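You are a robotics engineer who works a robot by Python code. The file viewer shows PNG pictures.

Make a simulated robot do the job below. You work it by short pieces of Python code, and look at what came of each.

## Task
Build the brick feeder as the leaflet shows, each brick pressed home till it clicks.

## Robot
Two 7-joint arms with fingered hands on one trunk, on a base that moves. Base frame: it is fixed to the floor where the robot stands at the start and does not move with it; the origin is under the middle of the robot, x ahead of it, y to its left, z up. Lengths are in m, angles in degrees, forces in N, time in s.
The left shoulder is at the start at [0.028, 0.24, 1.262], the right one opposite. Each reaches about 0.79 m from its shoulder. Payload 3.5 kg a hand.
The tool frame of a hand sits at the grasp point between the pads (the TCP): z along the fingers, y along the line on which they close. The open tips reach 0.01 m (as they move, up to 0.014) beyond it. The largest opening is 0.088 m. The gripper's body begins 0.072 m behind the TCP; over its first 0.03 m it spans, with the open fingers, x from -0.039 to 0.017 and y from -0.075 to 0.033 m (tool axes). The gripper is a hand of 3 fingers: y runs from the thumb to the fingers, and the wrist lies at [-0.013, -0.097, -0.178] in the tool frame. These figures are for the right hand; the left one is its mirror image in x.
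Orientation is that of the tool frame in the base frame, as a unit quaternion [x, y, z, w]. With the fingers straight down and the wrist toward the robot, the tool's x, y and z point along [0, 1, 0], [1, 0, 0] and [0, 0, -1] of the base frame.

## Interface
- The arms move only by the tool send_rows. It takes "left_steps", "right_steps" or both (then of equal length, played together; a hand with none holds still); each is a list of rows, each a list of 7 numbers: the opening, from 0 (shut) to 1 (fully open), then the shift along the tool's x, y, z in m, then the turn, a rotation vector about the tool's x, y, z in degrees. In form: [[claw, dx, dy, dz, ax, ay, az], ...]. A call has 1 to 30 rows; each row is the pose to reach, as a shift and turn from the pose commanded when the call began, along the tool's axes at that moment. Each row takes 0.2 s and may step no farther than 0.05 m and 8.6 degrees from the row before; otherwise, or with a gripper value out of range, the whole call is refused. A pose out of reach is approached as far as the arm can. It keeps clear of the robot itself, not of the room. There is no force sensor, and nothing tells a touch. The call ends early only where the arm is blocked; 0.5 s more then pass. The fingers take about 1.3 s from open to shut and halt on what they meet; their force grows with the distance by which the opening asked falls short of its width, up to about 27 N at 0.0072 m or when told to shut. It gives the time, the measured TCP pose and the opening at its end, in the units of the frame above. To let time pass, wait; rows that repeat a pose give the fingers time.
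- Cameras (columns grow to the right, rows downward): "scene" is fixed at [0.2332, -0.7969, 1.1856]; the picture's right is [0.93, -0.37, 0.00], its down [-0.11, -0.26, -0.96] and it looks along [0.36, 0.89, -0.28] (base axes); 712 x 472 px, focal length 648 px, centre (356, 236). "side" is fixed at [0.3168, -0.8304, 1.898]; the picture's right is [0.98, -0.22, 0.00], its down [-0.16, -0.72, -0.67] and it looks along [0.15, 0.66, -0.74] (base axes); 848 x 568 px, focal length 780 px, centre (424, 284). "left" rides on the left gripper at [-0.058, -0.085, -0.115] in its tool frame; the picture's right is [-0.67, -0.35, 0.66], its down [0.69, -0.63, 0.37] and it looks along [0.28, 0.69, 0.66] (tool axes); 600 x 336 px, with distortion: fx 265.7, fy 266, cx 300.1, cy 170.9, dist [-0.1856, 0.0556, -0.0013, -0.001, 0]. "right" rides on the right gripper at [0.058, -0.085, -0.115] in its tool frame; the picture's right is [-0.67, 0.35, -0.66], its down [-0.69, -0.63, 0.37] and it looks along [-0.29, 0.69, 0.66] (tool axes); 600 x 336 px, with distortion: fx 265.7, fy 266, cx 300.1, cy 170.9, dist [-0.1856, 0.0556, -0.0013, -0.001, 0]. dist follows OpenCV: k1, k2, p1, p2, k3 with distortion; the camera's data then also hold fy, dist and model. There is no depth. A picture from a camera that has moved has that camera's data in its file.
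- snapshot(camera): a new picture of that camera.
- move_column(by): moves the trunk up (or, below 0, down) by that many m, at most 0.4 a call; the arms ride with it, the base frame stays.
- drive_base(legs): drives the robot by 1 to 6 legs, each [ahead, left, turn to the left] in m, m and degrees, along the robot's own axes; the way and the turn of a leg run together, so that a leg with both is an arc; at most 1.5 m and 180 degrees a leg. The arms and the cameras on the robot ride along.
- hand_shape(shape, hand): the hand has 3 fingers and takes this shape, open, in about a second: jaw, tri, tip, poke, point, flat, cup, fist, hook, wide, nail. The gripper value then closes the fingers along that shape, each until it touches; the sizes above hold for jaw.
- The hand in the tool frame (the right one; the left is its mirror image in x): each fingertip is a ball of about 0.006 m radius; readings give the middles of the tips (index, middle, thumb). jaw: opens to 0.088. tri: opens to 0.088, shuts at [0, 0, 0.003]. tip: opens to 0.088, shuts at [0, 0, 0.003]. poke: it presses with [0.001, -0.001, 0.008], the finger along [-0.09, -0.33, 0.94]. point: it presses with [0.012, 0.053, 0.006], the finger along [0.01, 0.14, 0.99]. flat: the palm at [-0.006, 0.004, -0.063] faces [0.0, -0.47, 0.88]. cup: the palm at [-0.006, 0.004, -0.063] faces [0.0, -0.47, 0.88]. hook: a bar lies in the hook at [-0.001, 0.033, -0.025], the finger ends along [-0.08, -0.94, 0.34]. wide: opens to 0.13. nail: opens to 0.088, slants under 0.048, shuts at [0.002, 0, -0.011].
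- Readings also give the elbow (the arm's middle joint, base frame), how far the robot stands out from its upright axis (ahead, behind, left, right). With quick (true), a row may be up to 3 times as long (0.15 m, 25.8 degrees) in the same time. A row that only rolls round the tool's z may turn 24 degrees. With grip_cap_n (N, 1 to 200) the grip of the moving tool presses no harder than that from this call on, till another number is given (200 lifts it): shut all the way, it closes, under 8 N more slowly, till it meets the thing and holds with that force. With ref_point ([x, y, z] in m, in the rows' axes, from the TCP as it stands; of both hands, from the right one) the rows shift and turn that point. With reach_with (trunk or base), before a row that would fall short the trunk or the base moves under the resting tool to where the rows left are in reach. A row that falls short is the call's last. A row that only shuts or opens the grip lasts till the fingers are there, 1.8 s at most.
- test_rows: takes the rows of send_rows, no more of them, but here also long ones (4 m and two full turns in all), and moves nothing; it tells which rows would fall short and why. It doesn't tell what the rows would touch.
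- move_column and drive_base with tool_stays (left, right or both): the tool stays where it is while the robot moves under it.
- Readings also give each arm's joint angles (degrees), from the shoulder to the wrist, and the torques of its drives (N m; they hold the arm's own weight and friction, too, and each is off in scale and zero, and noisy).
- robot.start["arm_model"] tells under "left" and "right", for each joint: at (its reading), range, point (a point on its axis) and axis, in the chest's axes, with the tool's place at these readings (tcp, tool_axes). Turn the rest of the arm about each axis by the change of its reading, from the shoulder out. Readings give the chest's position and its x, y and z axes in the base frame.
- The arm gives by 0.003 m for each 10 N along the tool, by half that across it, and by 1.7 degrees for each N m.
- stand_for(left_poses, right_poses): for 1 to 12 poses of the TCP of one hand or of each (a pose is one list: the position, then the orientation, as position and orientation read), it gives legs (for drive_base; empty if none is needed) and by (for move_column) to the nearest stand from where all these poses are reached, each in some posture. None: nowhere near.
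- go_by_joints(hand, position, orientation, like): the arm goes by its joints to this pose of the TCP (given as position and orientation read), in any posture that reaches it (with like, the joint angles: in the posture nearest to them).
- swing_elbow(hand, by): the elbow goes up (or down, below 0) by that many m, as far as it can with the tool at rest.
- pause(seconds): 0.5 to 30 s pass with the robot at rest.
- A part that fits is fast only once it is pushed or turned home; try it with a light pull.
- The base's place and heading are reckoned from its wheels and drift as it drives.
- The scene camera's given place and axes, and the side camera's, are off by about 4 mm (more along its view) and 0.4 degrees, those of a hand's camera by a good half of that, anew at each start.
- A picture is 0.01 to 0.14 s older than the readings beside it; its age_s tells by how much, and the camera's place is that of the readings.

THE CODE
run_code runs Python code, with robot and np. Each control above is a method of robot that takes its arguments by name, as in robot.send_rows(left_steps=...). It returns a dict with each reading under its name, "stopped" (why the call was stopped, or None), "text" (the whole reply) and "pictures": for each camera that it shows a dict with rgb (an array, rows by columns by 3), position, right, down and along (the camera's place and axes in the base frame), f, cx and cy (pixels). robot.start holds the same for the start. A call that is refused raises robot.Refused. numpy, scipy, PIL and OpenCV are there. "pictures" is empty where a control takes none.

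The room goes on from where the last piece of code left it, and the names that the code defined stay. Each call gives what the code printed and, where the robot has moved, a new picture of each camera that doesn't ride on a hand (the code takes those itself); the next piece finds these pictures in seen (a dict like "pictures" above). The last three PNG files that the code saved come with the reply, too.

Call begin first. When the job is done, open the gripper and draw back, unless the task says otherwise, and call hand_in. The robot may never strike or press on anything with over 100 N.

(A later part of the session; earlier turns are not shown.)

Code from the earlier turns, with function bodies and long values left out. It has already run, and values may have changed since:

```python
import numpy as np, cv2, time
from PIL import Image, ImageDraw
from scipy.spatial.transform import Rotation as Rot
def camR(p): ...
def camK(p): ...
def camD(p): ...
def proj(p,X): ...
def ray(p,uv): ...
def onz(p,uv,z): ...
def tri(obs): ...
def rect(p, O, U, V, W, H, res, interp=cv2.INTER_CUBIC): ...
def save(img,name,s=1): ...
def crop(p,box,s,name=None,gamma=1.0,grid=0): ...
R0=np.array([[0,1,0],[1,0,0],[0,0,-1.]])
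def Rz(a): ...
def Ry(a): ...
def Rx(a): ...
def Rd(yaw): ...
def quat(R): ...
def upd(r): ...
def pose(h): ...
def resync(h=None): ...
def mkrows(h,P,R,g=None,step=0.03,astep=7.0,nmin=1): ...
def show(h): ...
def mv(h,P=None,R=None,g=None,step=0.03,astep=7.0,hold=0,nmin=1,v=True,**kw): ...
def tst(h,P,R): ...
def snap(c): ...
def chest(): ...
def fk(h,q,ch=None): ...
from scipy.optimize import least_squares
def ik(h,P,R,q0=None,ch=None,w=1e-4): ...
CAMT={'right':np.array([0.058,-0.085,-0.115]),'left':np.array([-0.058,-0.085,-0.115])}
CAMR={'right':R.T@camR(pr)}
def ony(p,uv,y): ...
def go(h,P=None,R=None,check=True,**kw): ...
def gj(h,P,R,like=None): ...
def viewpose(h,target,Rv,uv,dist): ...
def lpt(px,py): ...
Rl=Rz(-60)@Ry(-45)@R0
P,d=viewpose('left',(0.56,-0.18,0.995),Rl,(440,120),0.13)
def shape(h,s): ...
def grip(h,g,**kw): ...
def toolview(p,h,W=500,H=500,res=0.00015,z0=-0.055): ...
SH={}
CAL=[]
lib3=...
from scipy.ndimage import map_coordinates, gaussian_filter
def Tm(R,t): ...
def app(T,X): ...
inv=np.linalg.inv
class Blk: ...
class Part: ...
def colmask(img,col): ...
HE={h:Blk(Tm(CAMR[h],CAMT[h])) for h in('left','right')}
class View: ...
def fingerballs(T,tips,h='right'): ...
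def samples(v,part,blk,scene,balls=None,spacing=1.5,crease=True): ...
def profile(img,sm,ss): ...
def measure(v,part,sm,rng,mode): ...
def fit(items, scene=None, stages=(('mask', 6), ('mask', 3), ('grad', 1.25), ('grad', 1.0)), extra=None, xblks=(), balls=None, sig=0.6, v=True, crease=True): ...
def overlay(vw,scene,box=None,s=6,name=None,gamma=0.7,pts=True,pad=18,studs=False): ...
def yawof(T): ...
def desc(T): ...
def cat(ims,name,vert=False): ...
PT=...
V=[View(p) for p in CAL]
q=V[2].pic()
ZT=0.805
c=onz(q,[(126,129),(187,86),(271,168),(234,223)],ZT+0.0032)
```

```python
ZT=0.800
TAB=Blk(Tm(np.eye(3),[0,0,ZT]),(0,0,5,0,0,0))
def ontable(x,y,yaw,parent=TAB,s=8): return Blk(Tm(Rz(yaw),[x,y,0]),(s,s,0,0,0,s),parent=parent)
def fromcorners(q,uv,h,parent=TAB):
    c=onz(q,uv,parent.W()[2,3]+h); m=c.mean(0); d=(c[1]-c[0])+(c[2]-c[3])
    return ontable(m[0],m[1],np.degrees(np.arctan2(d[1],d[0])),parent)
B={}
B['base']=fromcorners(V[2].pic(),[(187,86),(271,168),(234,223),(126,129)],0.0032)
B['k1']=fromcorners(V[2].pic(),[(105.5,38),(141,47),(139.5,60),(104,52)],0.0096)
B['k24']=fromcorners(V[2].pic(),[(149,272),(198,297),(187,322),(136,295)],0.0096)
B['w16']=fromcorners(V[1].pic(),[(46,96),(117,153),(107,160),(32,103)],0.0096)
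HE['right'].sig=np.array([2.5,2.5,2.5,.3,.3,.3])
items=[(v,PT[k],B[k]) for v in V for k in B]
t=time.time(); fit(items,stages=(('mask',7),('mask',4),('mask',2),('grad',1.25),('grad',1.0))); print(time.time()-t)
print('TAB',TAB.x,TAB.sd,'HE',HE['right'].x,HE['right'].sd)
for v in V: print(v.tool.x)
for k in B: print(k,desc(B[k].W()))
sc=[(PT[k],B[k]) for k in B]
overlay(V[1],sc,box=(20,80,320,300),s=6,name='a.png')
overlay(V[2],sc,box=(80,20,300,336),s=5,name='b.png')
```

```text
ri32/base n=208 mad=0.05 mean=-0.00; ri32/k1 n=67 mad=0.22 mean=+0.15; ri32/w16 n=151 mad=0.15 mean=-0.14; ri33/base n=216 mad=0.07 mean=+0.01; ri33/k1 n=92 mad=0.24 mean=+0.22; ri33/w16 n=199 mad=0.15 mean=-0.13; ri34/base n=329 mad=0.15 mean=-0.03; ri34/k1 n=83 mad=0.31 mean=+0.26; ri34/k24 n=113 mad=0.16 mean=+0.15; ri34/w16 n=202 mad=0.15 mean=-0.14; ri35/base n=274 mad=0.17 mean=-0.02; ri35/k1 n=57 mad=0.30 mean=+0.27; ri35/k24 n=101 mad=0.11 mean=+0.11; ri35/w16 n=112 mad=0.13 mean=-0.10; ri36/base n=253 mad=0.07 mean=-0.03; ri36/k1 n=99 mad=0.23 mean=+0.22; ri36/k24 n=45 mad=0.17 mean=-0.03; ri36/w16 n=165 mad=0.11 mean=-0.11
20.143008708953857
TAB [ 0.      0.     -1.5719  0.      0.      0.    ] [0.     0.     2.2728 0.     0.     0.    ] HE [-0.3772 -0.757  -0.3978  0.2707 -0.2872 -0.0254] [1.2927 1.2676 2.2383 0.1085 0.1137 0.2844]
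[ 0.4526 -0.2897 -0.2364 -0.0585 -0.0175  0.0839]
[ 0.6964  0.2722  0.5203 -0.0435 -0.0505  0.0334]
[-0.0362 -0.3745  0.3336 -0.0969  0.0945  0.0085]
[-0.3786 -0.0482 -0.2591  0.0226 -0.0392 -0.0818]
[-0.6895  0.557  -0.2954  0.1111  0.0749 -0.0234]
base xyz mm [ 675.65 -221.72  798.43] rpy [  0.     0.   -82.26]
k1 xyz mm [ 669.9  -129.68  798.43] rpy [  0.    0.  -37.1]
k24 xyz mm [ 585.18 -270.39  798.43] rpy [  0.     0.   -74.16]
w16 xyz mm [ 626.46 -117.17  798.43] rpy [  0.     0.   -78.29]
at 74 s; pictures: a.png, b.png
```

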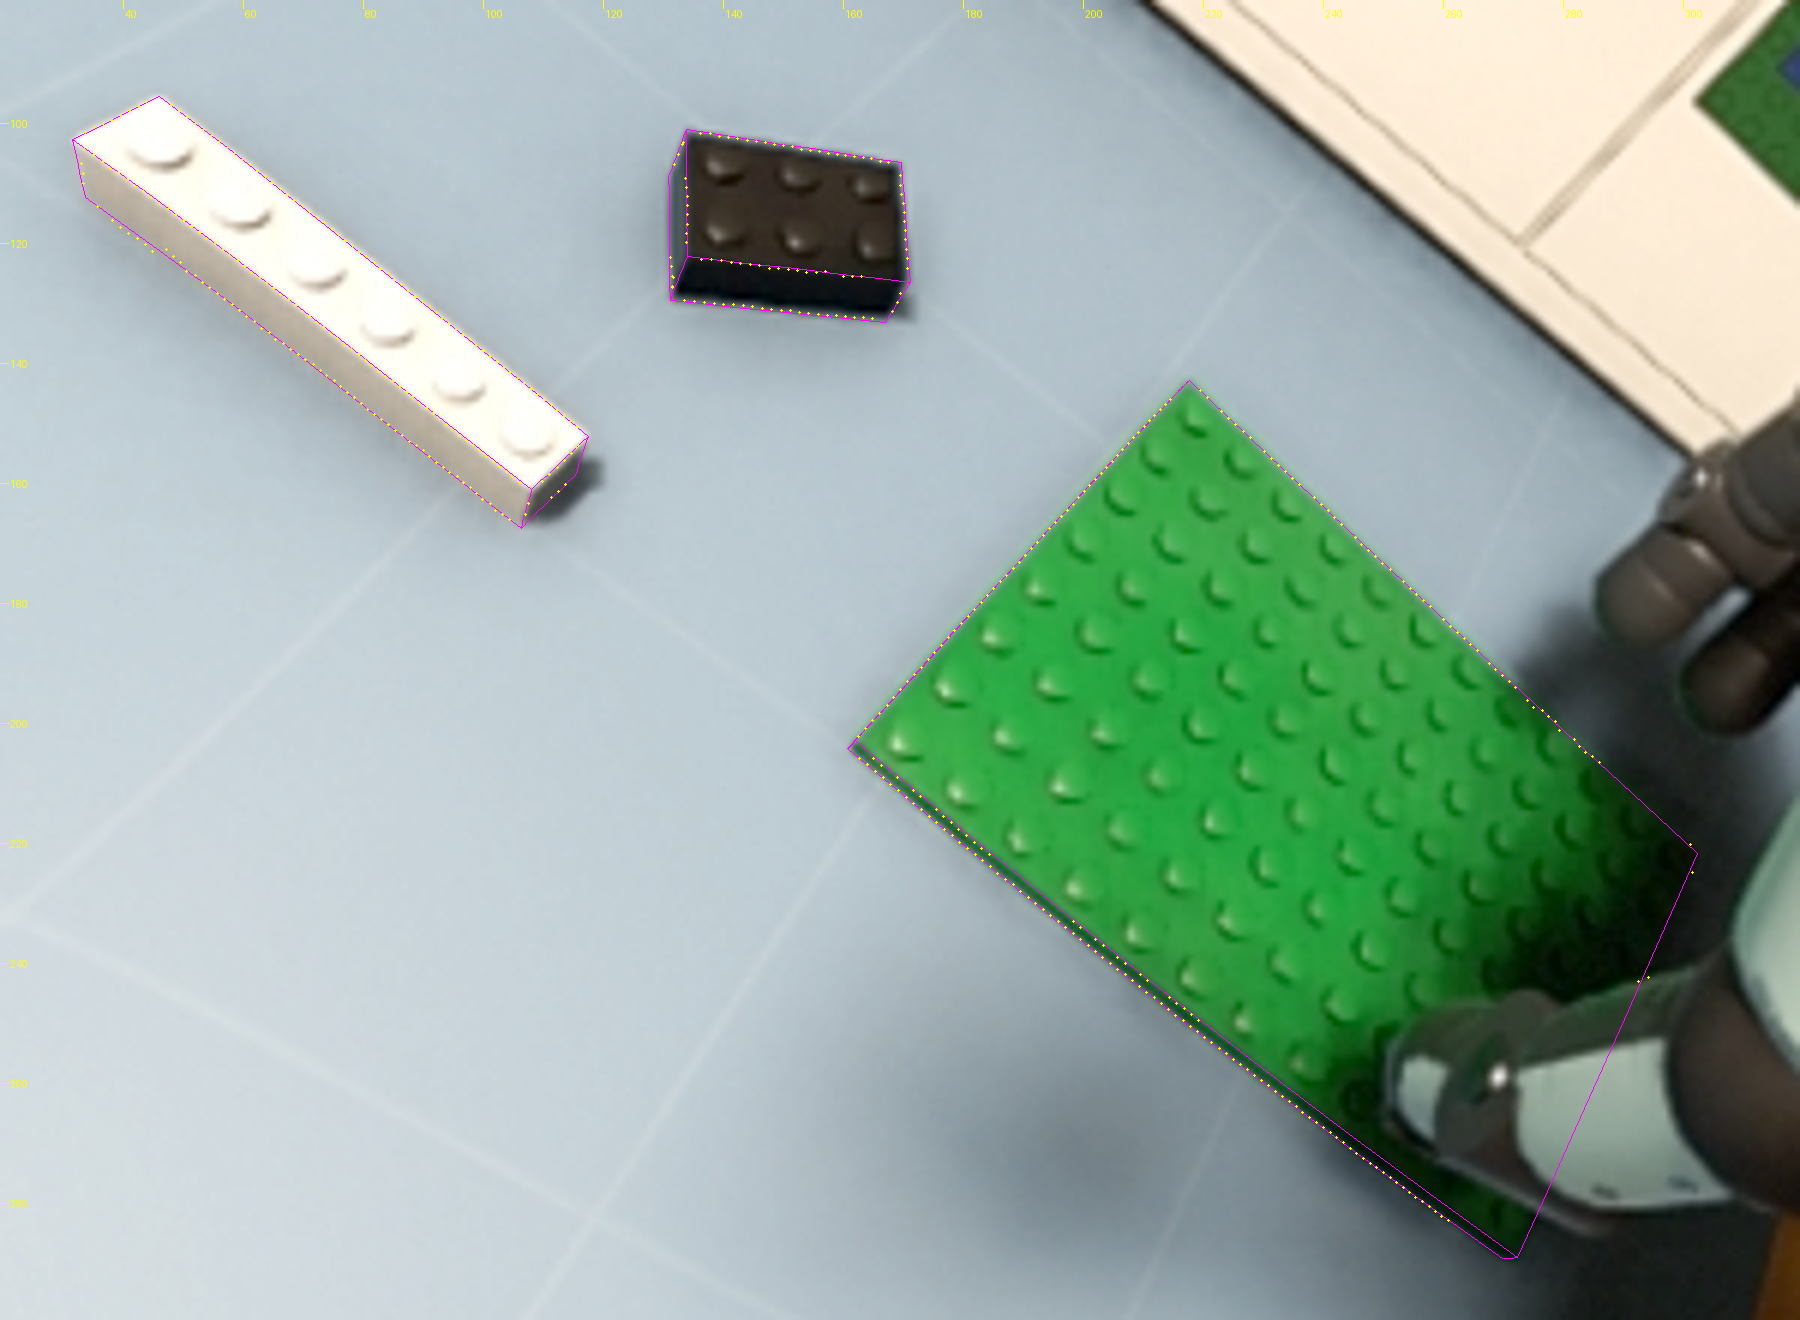

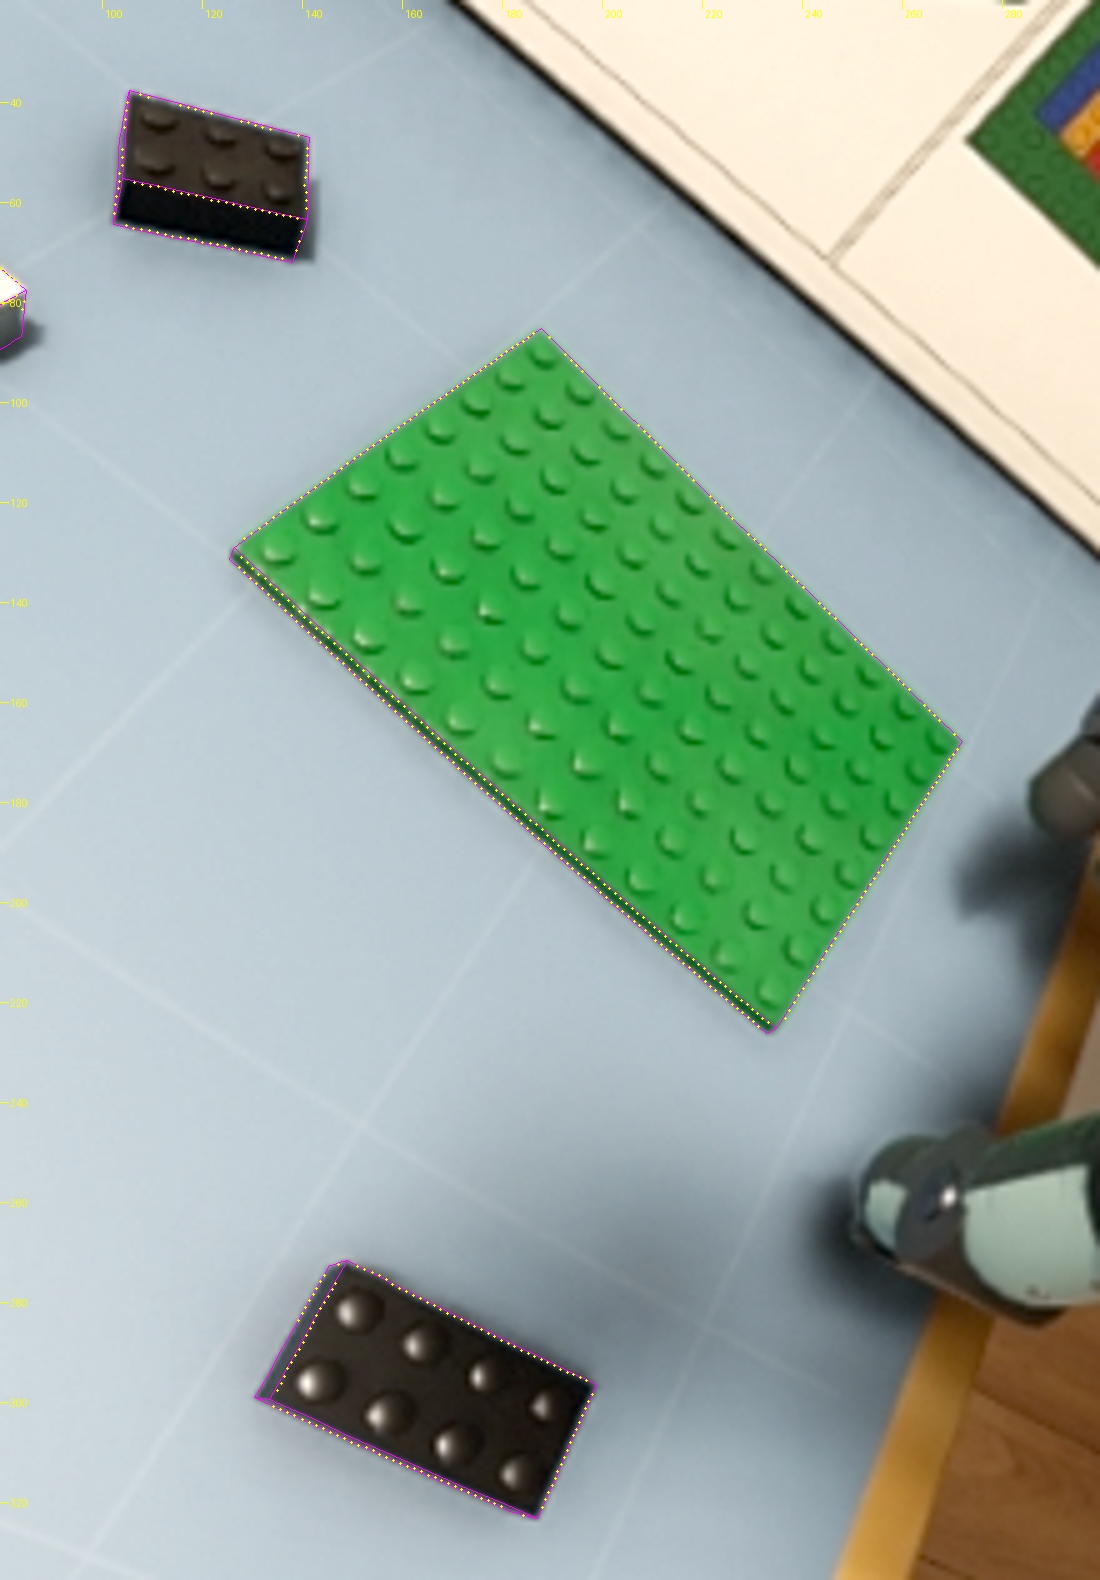

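```python
for yaw in (-83,-60,60,97):
    print(yaw,tst('right',(0.665,-0.22,0.87),Rd(yaw))[:300].replace('\n',' | '))
    print(np.round(ik('right',np.array((0.665,-0.22,0.82)),Rd(yaw))[0]),ik('right',np.array((0.665,-0.22,0.82)),Rd(yaw))[1])
for P_,R_ in [((0.64,-0.24,0.87),Rd(-50)),((0.64,-0.27,0.87),Rz(7)@Ry(-25)@R0),((0.62,-0.27,0.87),Rz(7)@Rx(20)@R0),((0.63,-0.25,0.87),Rz(7)@Ry(18)@Rx(-12)@R0),((0.68,-0.25,0.87),Rd(65))]:
    try:
        go('right',P_,R_,hold=1); CAL.append(snap('right'))
    except RuntimeError as e: print(e)
cat([Image.fromarray(np.hstack([p['rgb'] for p in CAL[5:8]])),Image.fromarray(np.hstack([p['rgb'] for p in CAL[8:]]))],'a.png',vert=True)
```

```text
-83 every row is in reach | right fingertips at the last pose, as now bent (base frame): [[0.675, -0.248, 0.869], [0.661, -0.25, 0.868], [0.661, -0.192, 0.87]]
[  53.   -2.   -1.   30.    9. -114.  153.] 3.589399432349923e-07
-60 every row is in reach | right fingertips at the last pose, as now bent (base frame): [[0.685, -0.242, 0.869], [0.672, -0.249, 0.868], [0.65, -0.196, 0.87]]
[  39.   -2.   -6.   54.    4. -109.  127.] 1.289155319967595e-07
60 every row is in reach | right fingertips at the last pose, as now bent (base frame): [[0.672, -0.193, 0.869], [0.685, -0.2, 0.868], [0.65, -0.246, 0.87]]
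[ 29.  17.  -5.  66.  66. -75. -24.] 2.4245222228060006e-07
97 every row is in reach | right fingertips at the last pose, as now bent (base frame): [[0.654, -0.194, 0.869], [0.668, -0.192, 0.868], [0.668, -0.25, 0.87]]
[ 45.  13.  13.  38.  73. -99. -64.] 4.737675653494742e-07
right pos [ 0.6404 -0.2418  0.8706] err mm [ 0.4 -1.8  0.6] rot err [ 0.03  0.25 -0.12] w 0.0436 q [29.0, 3.3, -11.2, 81.8, 15.2, -123.2, 118.8] stopped None
right pos [ 0.6399 -0.2719  0.8716] err mm [-0.1 -1.9  1.6] rot err [ 0.08  0.06 -0.26] w 0.0436 q [19.2, 45.9, -44.9, 104.0, 0.7, -64.6, 96.5] stopped None
right pos [ 0.6189 -0.2719  0.8718] err mm [-1.1 -1.9  1.8] rot err [ 0.33 -0.14 -0.03] w 0.0436 q [27.5, 58.7, -48.0, 101.7, 45.8, -47.8, 82.6] stopped None
right pos [ 0.6302 -0.2506  0.8704] err mm [ 0.2 -0.6  0.4] rot err [ 0.28 -0.2  -0.01] w 0.0436 q [51.7, 45.1, -62.9, 86.8, 71.0, -92.4, 83.4] stopped None
right pos [ 0.6796 -0.25    0.8721] err mm [-0.4  0.   2.1] rot err [ 0.27  0.17 -0.07] w 0.0436 q [44.9, 49.5, -51.9, 71.8, 101.1, -51.4, -21.7] stopped None
at 85 s; pictures: scene, side, a.png
```

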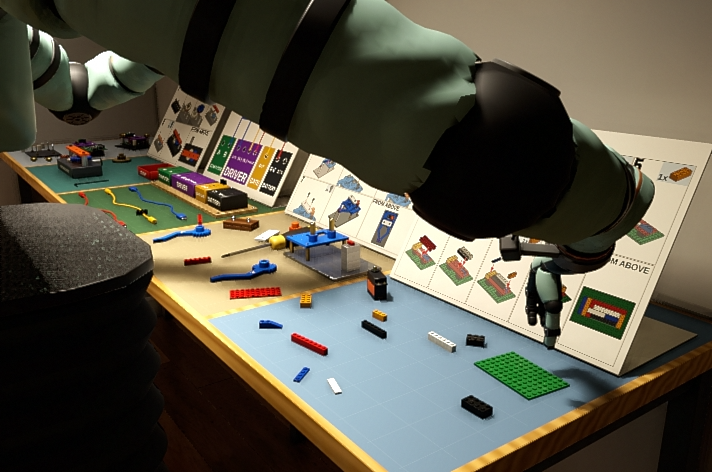

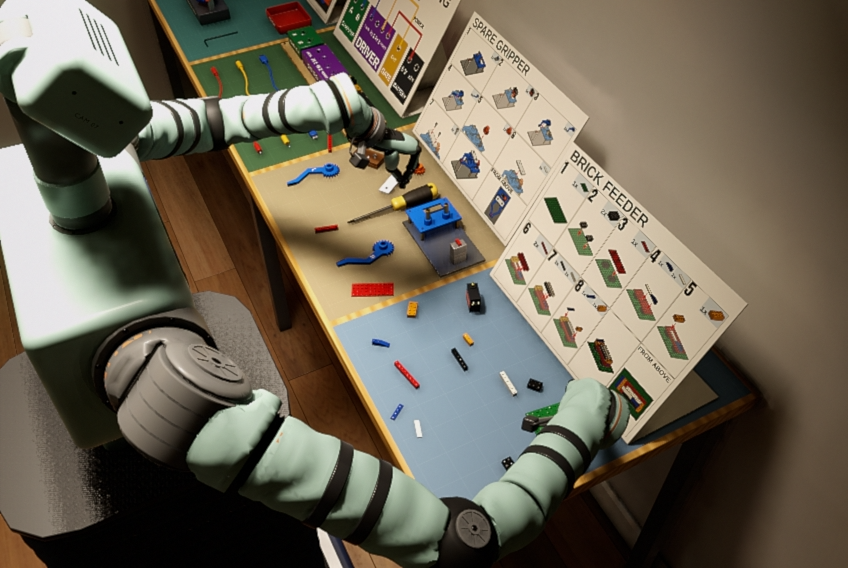

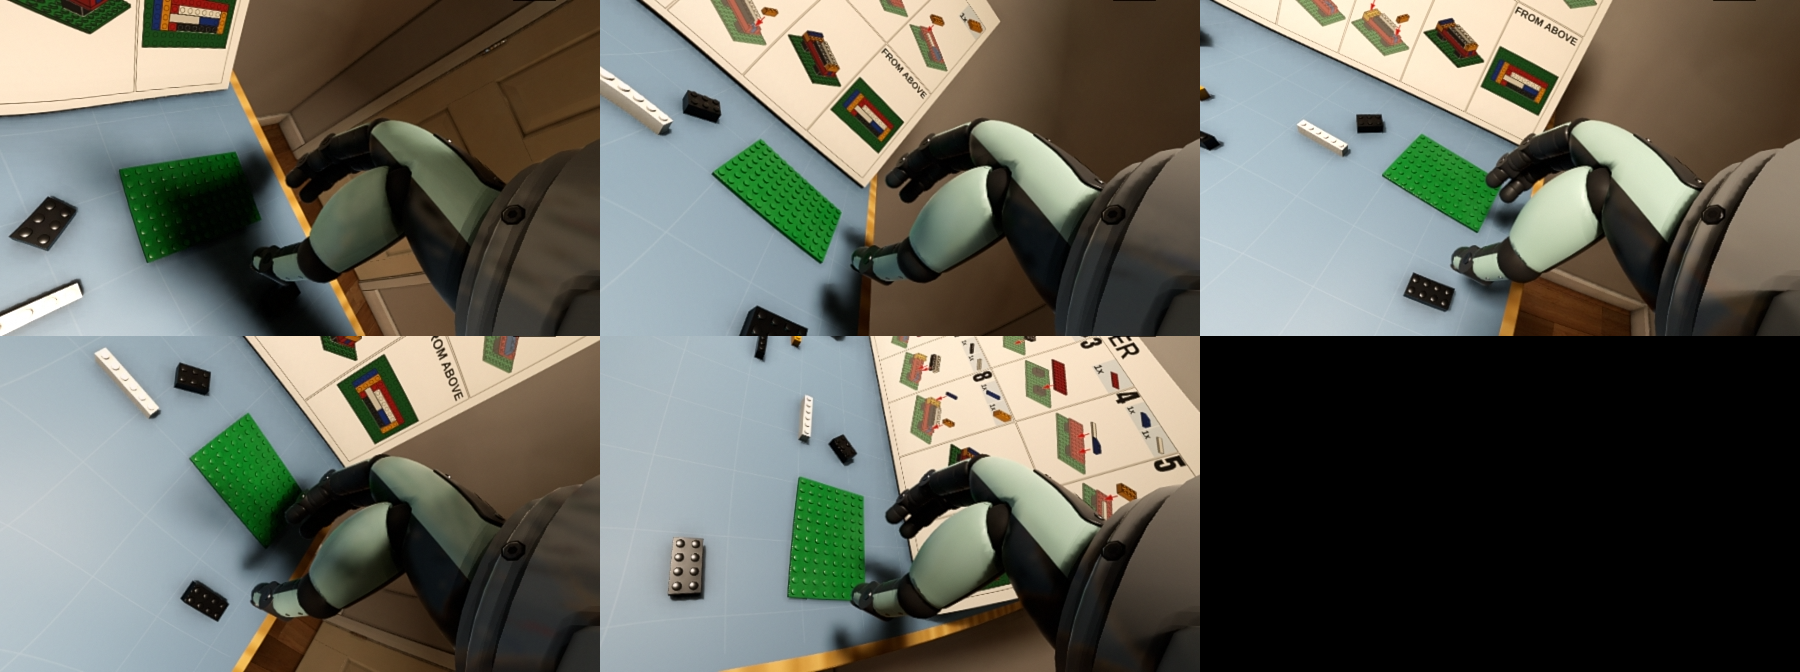

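```python
S1=dict(seen['scene']); D1=dict(seen['side'])
lib3=lib3.replace("c=profile(v.img,sm,ss); g=np.zeros(c.shape[:2]); g[:,4:-4]=np.linalg.norm(c[:,8:]-c[:,:-8],axis=2)",
"c=profile((v.img/255.)**GAM,sm,ss); lev=np.maximum(c[:,mid].mean((1,2)),1e-4); c=c*(255/GAM*lev**(1/GAM-1))[:,None,None]; g=np.zeros(c.shape[:2]); g[:,4:-4]=np.linalg.norm(c[:,8:]-c[:,:-8],axis=2)")
src=lib3[lib3.index('def measure'):lib3.index('def fit')]; GAM=2.0; exec(src)
V+= [View(p) for p in CAL[5:]]
items=[(v,PT[k],B[k]) for v in V for k in B]
t=time.time(); fit(items,stages=(('mask',4),('mask',2),('grad',1.25),('grad',1.0))); print(time.time()-t)
print('TAB',TAB.x,TAB.sd,'HE',HE['right'].x,HE['right'].sd)
for v in V: print(v.tool.x, np.round((v.tool.W()[:3,3]-v.p['cmd'][0])*1000,2), np.round(Rot.from_matrix(v.tool.W()[:3,:3]@v.p['cmd'][1].T).as_rotvec(degrees=True),2))
for k in B: print(k,desc(B[k].W()))
crop(S1,(0,120,280,280),6,'a.png',grid=20)
```

```text
ri32/base n=208 mad=0.05 mean=-0.02; ri32/k1 n=63 mad=0.12 mean=+0.03; ri32/w16 n=153 mad=0.08 mean=-0.04; ri33/base n=233 mad=0.08 mean=+0.01; ri33/k1 n=92 mad=0.13 mean=+0.04; ri33/w16 n=200 mad=0.08 mean=-0.05; ri34/base n=329 mad=0.05 mean=+0.02; ri34/k1 n=79 mad=0.08 mean=+0.05; ri34/k24 n=106 mad=0.08 mean=-0.04; ri34/w16 n=201 mad=0.09 mean=-0.07; ri35/base n=277 mad=0.08 mean=-0.01; ri35/k1 n=57 mad=0.07 mean=+0.04; ri35/k24 n=103 mad=0.08 mean=+0.02; ri35/w16 n=113 mad=0.10 mean=-0.06; ri36/base n=267 mad=0.08 mean=-0.01; ri36/k1 n=97 mad=0.09 mean=+0.06; ri36/k24 n=42 mad=0.21 mean=-0.15; ri36/w16 n=167 mad=0.08 mean=-0.02; ri37/base n=215 mad=0.08 mean=-0.03; ri37/k1 n=78 mad=0.07 mean=+0.06; ri37/w16 n=213 mad=0.06 mean=-0.04; ri38/base n=283 mad=0.09 mean=+0.05; ri38/k1 n=79 mad=0.10 mean=+0.05; ri38/k24 n=68 mad=0.07 mean=+0.04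; ri38/w16 n=144 mad=0.07 mean=+0.05; ri39/base n=220 mad=0.06 mean=-0.02; ri39/k1 n=51 mad=0.13 mean=+0.05; ri39/k24 n=104 mad=0.09 mean=+0.02; ri39/w16 n=105 mad=0.10 mean=-0.07; ri40/base n=188 mad=0.06 mean=-0.05; ri40/k1 n=76 mad=0.07 mean=+0.04; ri40/k24 n=71 mad=0.07 mean=+0.02; ri40/w16 n=168 mad=0.07 mean=+0.00; ri41/base n=256 mad=0.15 mean=-0.01; ri41/k1 n=51 mad=0.15 mean=-0.08; ri41/k24 n=3 mad=0.87 mean=+0.87; ri41/w16 n=78 mad=0.13 mean=-0.04
50.83263945579529
TAB [ 0.      0.     -0.6812  0.      0.      0.    ] [0.     0.     1.2748 0.     0.     0.    ] HE [-0.4638 -1.2087 -0.2345  0.2482 -0.3317 -0.1116] [0.7596 0.6604 1.2736 0.0781 0.0814 0.2155]
[ 0.3358 -0.4842 -0.284  -0.0181  0.0969  0.1103] [-0.36 -1.88  0.72] [ 0.31  0.12 -0.08]
[0.4619 0.0545 0.7775 0.0375 0.0701 0.0755] [ 0.26 -1.85  0.78] [ 0.36  0.09 -0.03]
[-0.2141 -0.4515  0.2817  0.0404 -0.0008  0.0257] [ 0.59 -2.65  1.88] [ 0.36  0.02 -0.08]
[-0.6348  0.1246 -0.2677  0.1369 -0.0851 -0.0786] [-0.83 -2.38  1.33] [ 0.23 -0.39 -0.11]
[-0.995   0.2419 -0.1117  0.0976  0.0958 -0.0292] [-0.6   0.14  1.79] [ 0.32 -0.03 -0.23]
[-0.0364  0.0278  0.3838 -0.0094 -0.063  -0.0046] [ 0.36 -1.77  0.98] [ 0.02  0.19 -0.13]
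[-0.2944  0.3823 -0.5247 -0.0627  0.0991 -0.0101] [-0.39 -1.52  1.08] [ 0.02  0.16 -0.27]
[ 1.1055  0.7558 -0.1974 -0.0701 -0.051  -0.0568] [ 0.01 -1.14  1.6 ] [ 0.26 -0.19 -0.08]
[ 0.6458 -0.3347  0.6158 -0.0017 -0.0288  0.0097] [ 0.85 -0.93  1.02] [ 0.28 -0.23 -0.  ]
[-0.2676 -0.1796 -0.6462 -0.0991 -0.2285 -0.0111] [-0.67 -0.18  1.45] [ 0.17 -0.05 -0.08]
base xyz mm [ 674.61 -221.85  799.32] rpy [  0.     0.   -82.16]
k1 xyz mm [ 668.66 -130.25  799.32] rpy [  0.     0.   -36.98]
k24 xyz mm [ 584.59 -270.41  799.32] rpy [  0.     0.   -74.07]
w16 xyz mm [ 625.38 -117.74  799.32] rpy [  0.     0.   -78.16]
at 85 s; pictures: a.png
```

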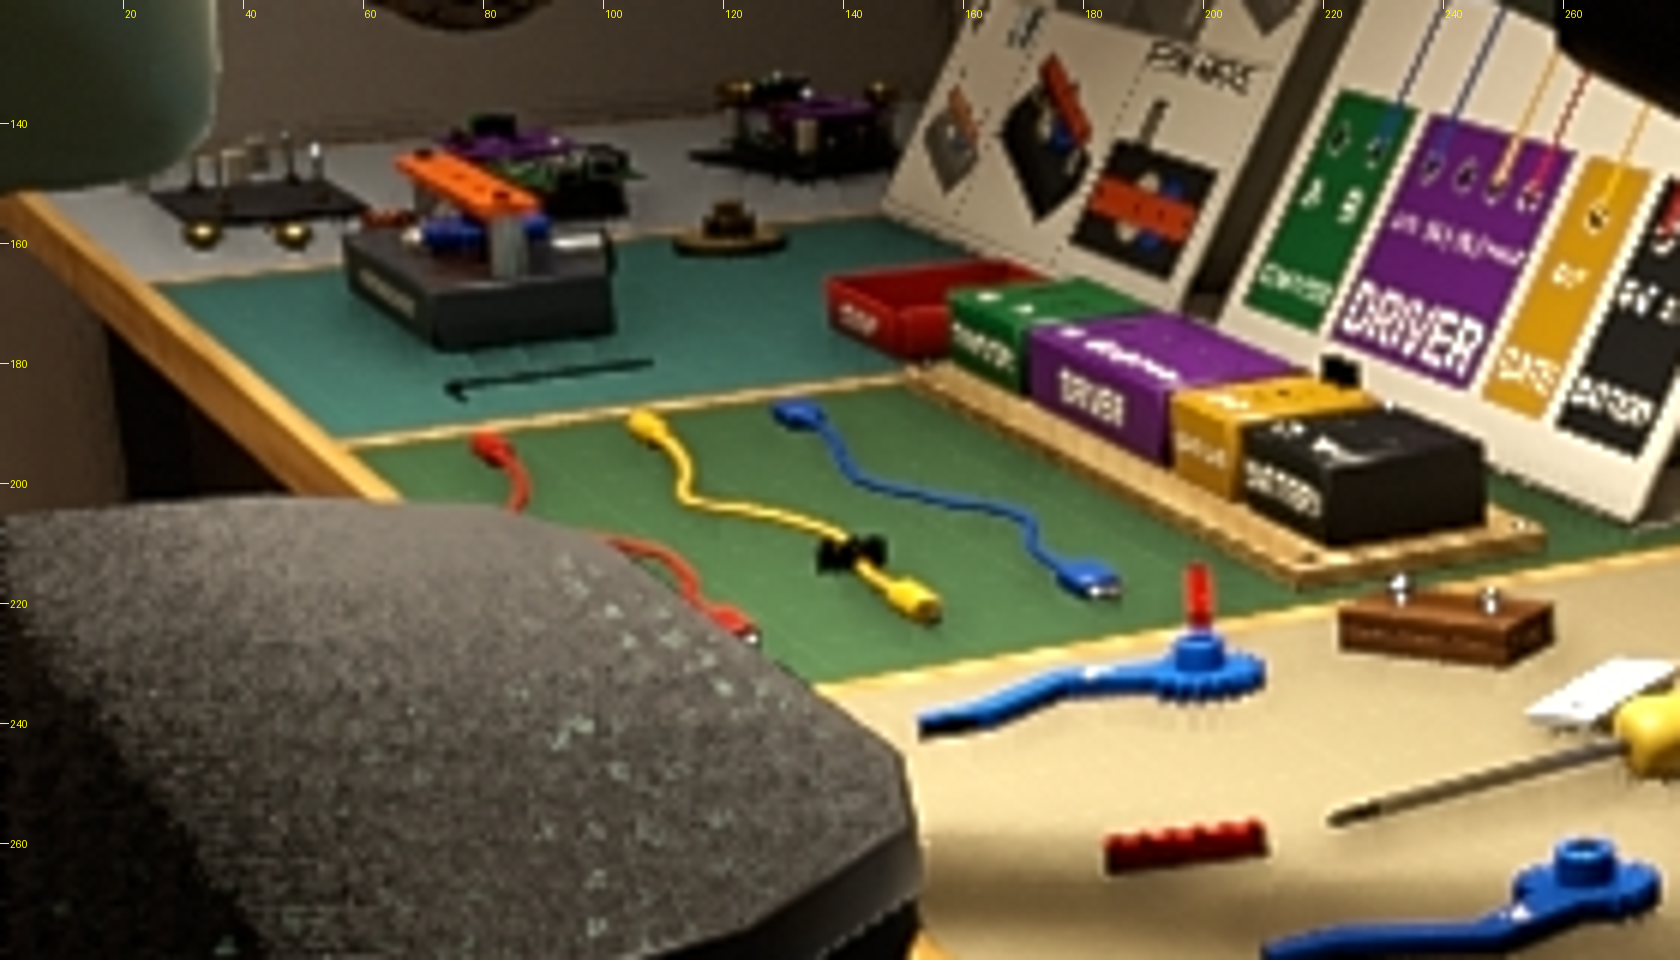

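```python
for b in [HE['right'],TAB]+list(B.values()): b.bake()
HE['right'].sig[:]=0; TAB.sig[:]=0
for b in B.values(): b.sig[:]=0
go('right',(0.60,-0.205,0.86),Rd(8)); grip('right',0.18); upd(robot.pause(seconds=1.0))
go('right',(0.60,-0.205,0.82),Rd(8))
TV=[]
for z in np.arange(0.812,0.8045,-0.001):
    r=go('right',(0.60,-0.205,z),Rd(8),hold=1,v=False); p=snap('right'); v=View(p); TV.append(v)
    fit([(v,PT[k],B[k]) for k in ('base','k1','w16')],stages=(('mask',4),('grad',1.25),('grad',1.0)),v=False)
    print(round(z,4),'read',r['right_position'][2],'vis',desc(v.tool.W()),np.round(v.tool.sd[:3],2),np.array(r['right_fingertips'])[:,2],r['right_joint torques'][:4])
    if v.tool.W()[2,3]-z>0.0032: break
go('right',(0.60,-0.205,0.84),Rd(8))
cat([crop(v.p,(220,170,330,270),4,gamma=0.6) for v in (TV[0],TV[len(TV)//2],TV[-2],TV[-1])],'a.png')
```

```text
right pos [ 0.5988 -0.2056  0.8637] err mm [-1.2 -0.6  3.7] rot err [ 0.42 -0.21 -0.05] w 0.0436 q [31.5, 39.9, -48.3, 102.3, 39.8, -86.0, 90.1] stopped None
grip right 0.0135 [[0.0074, 0.0138, 0.0034], [-0.0073, 0.0129, 0.0032], [0.0001, -0.0111, 0.0022]] None
right pos [ 0.5994 -0.2054  0.8214] err mm [-0.6 -0.4  1.4] rot err [ 0.25 -0.06  0.11] w 0.0135 q [30.0, 37.4, -50.7, 95.7, 33.5, -78.3, 88.2] stopped None
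0.812 read 0.8132 vis xyz mm [ 599.28 -205.62  814.05] rpy [179.89  -0.34  98.02] [0.25 0.16 0.31] [0.0041 0.0034 0.0027] [9.82, 3.8, 4.05, 3.06]
0.811 read 0.8127 vis xyz mm [ 599.39 -205.85  813.59] rpy [179.87  -0.36  97.99] [0.25 0.16 0.3 ] [0.0041 0.0034 0.0027] [9.04, 4.81, 4.11, 3.36]
0.81 read 0.8127 vis xyz mm [ 599.06 -206.13  813.14] rpy [179.89  -0.34  98.  ] [0.24 0.16 0.29] [0.0041 0.0034 0.0027] [9.37, 4.36, 4.19, 3.36]
0.809 read 0.8096 vis xyz mm [ 599.4  -206.26  811.27] rpy [179.88  -0.35  98.03] [0.25 0.15 0.3 ] [0.0041 0.0034 0.0027] [9.01, 4.69, 4.35, 3.45]
0.808 read 0.8111 vis xyz mm [ 599.24 -205.7   810.8 ] rpy [179.9   -0.31  98.01] [0.24 0.15 0.29] [0.0041 0.0034 0.0027] [9.56, 3.91, 4.19, 3.35]
0.807 read 0.8106 vis xyz mm [ 599.8  -205.39  810.28] rpy [179.89  -0.31  98.03] [0.24 0.15 0.29] [0.0041 0.0034 0.0027] [7.36, 4.47, 3.0, 2.62]
right pos [ 0.5988 -0.205   0.8418] err mm [-1.2  0.   1.8] rot err [ 0.26 -0.23  0.11] w 0.0149 q [30.9, 38.5, -49.8, 98.8, 36.4, -82.0, 89.1] stopped None
at 95 s; pictures: scene, side, a.png
```

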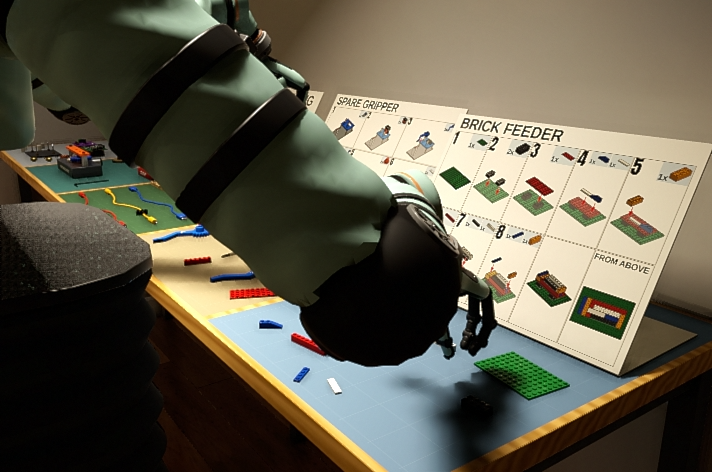

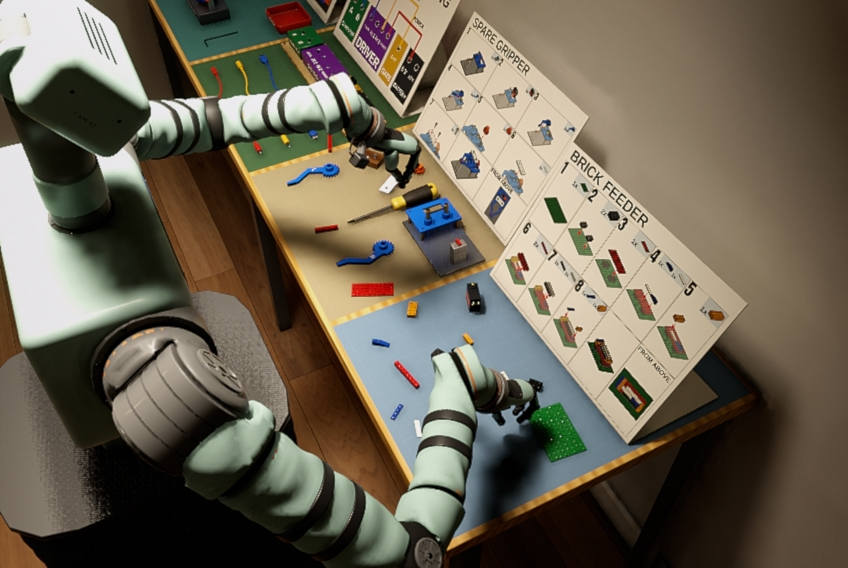

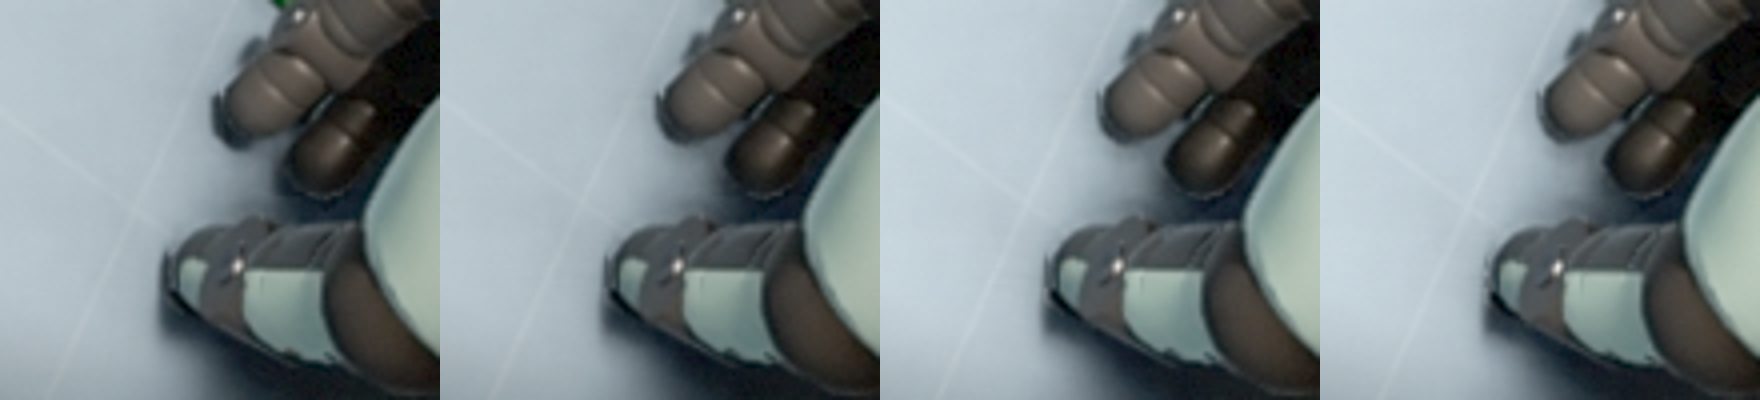

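```python
def drawtips(vw,im,box,s,r=0.0062,T=None,tips=None):
    q=vw.pic(); d=ImageDraw.Draw(im)
    if T is None: T=vw.tool.W(); tips=vw.p['tips']
    for t in app(T,np.array(tips)):
        a=t-q['position']; a/=np.linalg.norm(a); u=np.cross(a,[0,0,1.]); u/=np.linalg.norm(u); w=np.cross(a,u)
        an=np.linspace(0,2*np.pi,33); uv=proj(q,t+r*(np.cos(an)[:,None]*u+np.sin(an)[:,None]*w))
        d.line([((x-box[0]+.5)*s,(y-box[1]+.5)*s) for x,y in uv],fill=(0,255,0),width=1)
    return im
ims=[]
box=(225,150,335,290)
for v in (TV[0],V[2],View(SH['tri',0.09][1]),View(SH['tip',0.36][1]),View(SH['nail',0.36][1]),View(SH['nail',0.09][1])):
    ims.append(drawtips(v,crop(v.p,box,5,gamma=0.55,grid=20),box,5))
cat(ims[:3],'a.png');cat(ims[3:],'b.png')
```

```text
at 95 s; pictures: a.png, b.png
```

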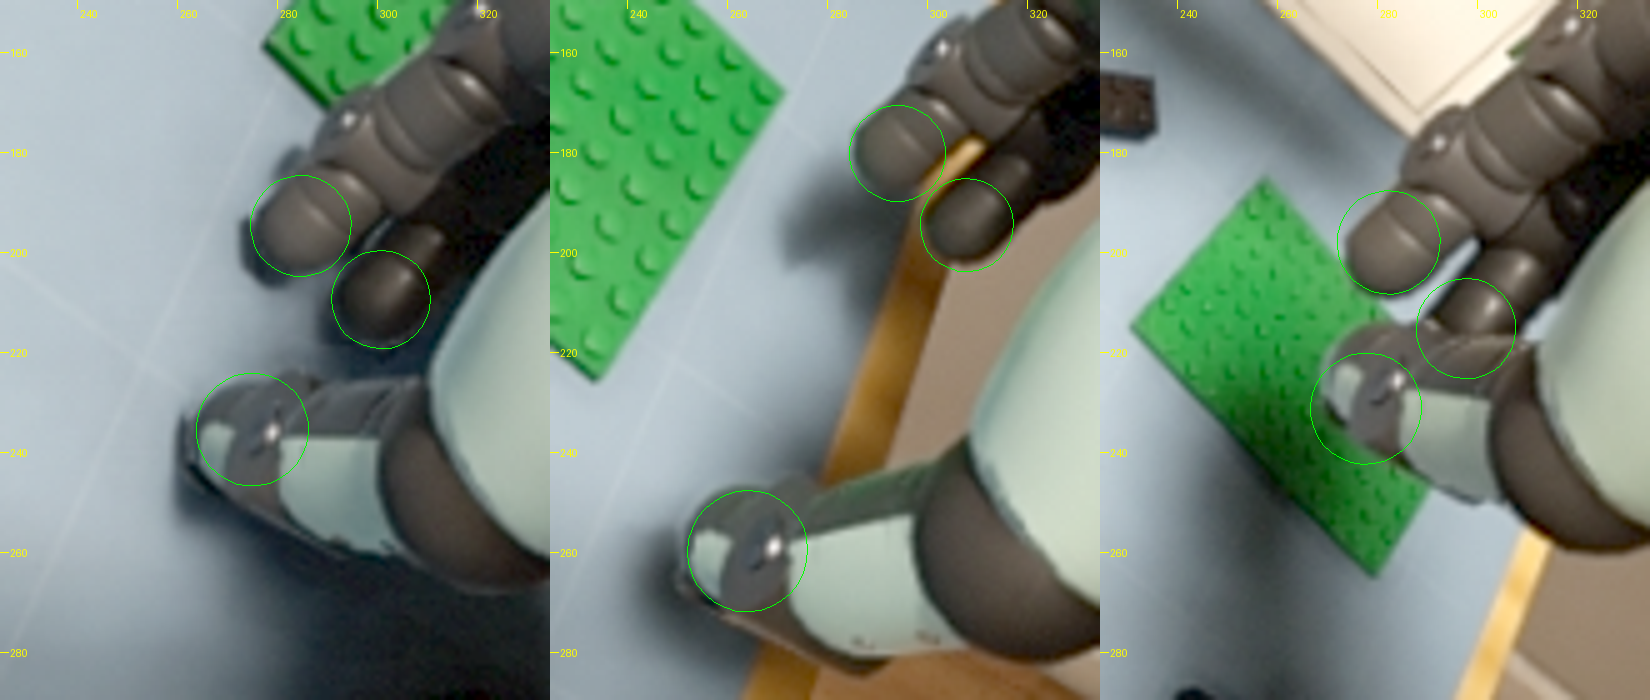

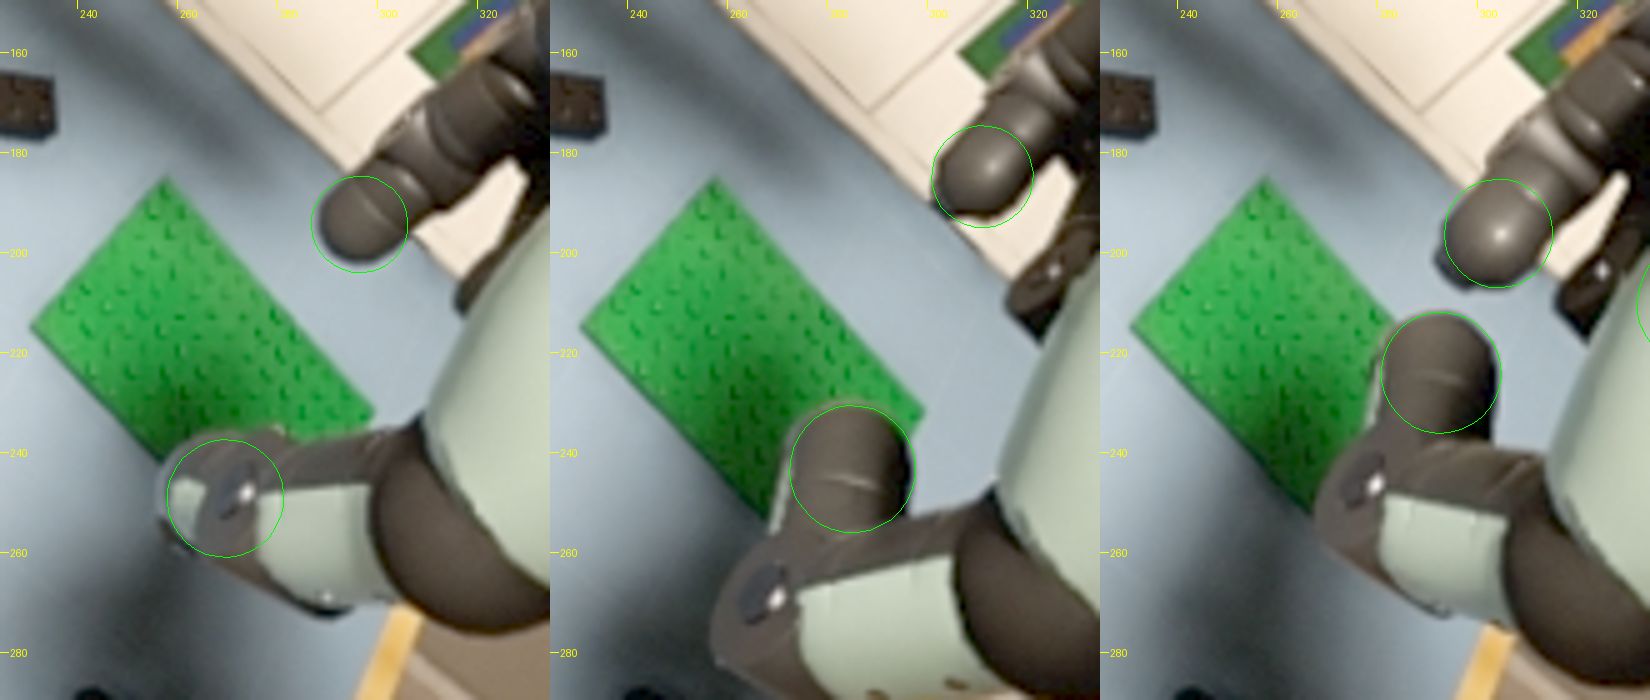

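```python
FINE=(('mask',4),('mask',2),('grad',1.25),('grad',1.0))
def look(keys,free=(),stages=FINE,fs=3,sig=None,v=True,h='right'):
    vw=View(snap(h),sig=sig)
    for k in free: B[k].bake(); B[k].sig=np.array([fs,fs,0,0,0,fs],float)
    fit([(vw,PT[k],B[k]) for k in keys],stages=stages,v=v)
    for k in free: B[k].bake(); B[k].sig[:]=0
    if v:
        print('tool',desc(vw.tool.W()),'corr',np.round(vw.tool.x,2))
        for k in free: print(k,'world',desc(B[k].W()),'| in tool',desc(inv(vw.tool.W())@B[k].W()@FLIP))
    return vw
FLIP=Tm(Rx(180),[0,0,0])
def servo(vw,Tdes,h='right',**kw):
    # move so that the tool (as seen) goes to Tdes
    Tv=vw.tool.W(); pc,Rc=vw.p['cmd']
    return go(h,pc+Tdes[:3,3]-Tv[:3,3],Tdes[:3,:3]@Tv[:3,:3].T@Rc,**kw)
def grasp_T(k,yaw,z,dx=0,dy=0):
    T=B[k].W(); R=Rd(yaw); return Tm(R,np.r_[T[:2,3],TAB.W()[2,3]+z]+R@np.array([dx,dy,0]))
def setw(w,h='right',wait=0.8):
    grip(h,w/0.088); r=upd(robot.pause(seconds=wait)); print(r[h+'_grip_width'],r[h+'_fingertips'])
go('right',(0.62,-0.18,0.86),Rd(20)); setw(0.030)
Tg=grasp_T('k1',yawof(B['k1'].W())+90,0.035)
go('right',Tg[:3,3]+[0,0,0.015],Tg[:3,:3]); go('right',Tg[:3,3],Tg[:3,:3],hold=1)
vw=look(['k1','w16','base'])
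servo(vw,grasp_T('k1',yawof(B['k1'].W())+90,0.0125),step=0.008,hold=1)
vw=look(['k1','w16','base'])
print(desc(inv(vw.tool.W())@B['k1'].W()@FLIP))
box=(140,110,340,336)
drawtips(vw,overlay(vw,[(PT[k],B[k]) for k in ('k1','w16')],box=box,s=5),box,5).save('a.png')
```

```text
right pos [ 0.6191 -0.1804  0.8619] err mm [-0.9 -0.4  1.9] rot err [-0.03  0.16  0.2 ] w 0.0148 q [37.2, 39.8, -51.7, 95.4, 42.9, -73.5, 74.7] stopped None
grip right 0.0278 [[0.007, 0.0213, 0.0041], [-0.0068, 0.0213, 0.0032], [0.0, -0.0216, 0.0033]] None
0.0279 [[0.007, 0.0213, 0.0041], [-0.0068, 0.0213, 0.0032], [0.0, -0.0216, 0.0033]]
right pos [ 0.6676 -0.131   0.8511] err mm [-1.1 -0.8  1.8] rot err [0.14 0.07 0.15] w 0.0279 q [51.5, 35.8, -61.3, 69.6, 72.5, -45.0, 15.1] stopped None
right pos [ 0.6676 -0.1305  0.8369] err mm [-1.1 -0.3  2.6] rot err [ 0.11 -0.04  0.15] w 0.0279 q [50.7, 34.2, -61.5, 66.9, 72.0, -43.1, 13.1] stopped None
ri48/k1 n=71 mad=0.05 mean=+0.02; ri48/w16 n=164 mad=0.11 mean=+0.01; ri48/base n=117 mad=0.20 mean=+0.05
tool xyz mm [ 667.99 -131.75  836.44] rpy [179.79  -0.11 142.98] corr [ 0.39 -1.25 -0.46  0.12  0.   -0.19]
right pos [ 0.6691 -0.1296  0.8129] err mm [-0.2 -0.9  3.2] rot err [0.38 0.04 0.1 ] w 0.0279 q [49.9, 31.1, -61.8, 61.1, 72.6, -39.8, 8.1] stopped None
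ri49/k1 n=80 mad=0.19 mean=+0.08; ri49/w16 n=189 mad=0.09 mean=+0.03; ri49/base n=75 mad=0.13 mean=+0.05
tool xyz mm [ 668.25 -129.75  811.77] rpy [179.8   -0.22 143.01] corr [-0.85 -0.15 -1.13  0.14 -0.02 -0.16]
xyz mm [-0.68 -0.19 12.45] rpy [ -0.2    0.22 179.99]
at 102 s; pictures: scene, side, a.png
```

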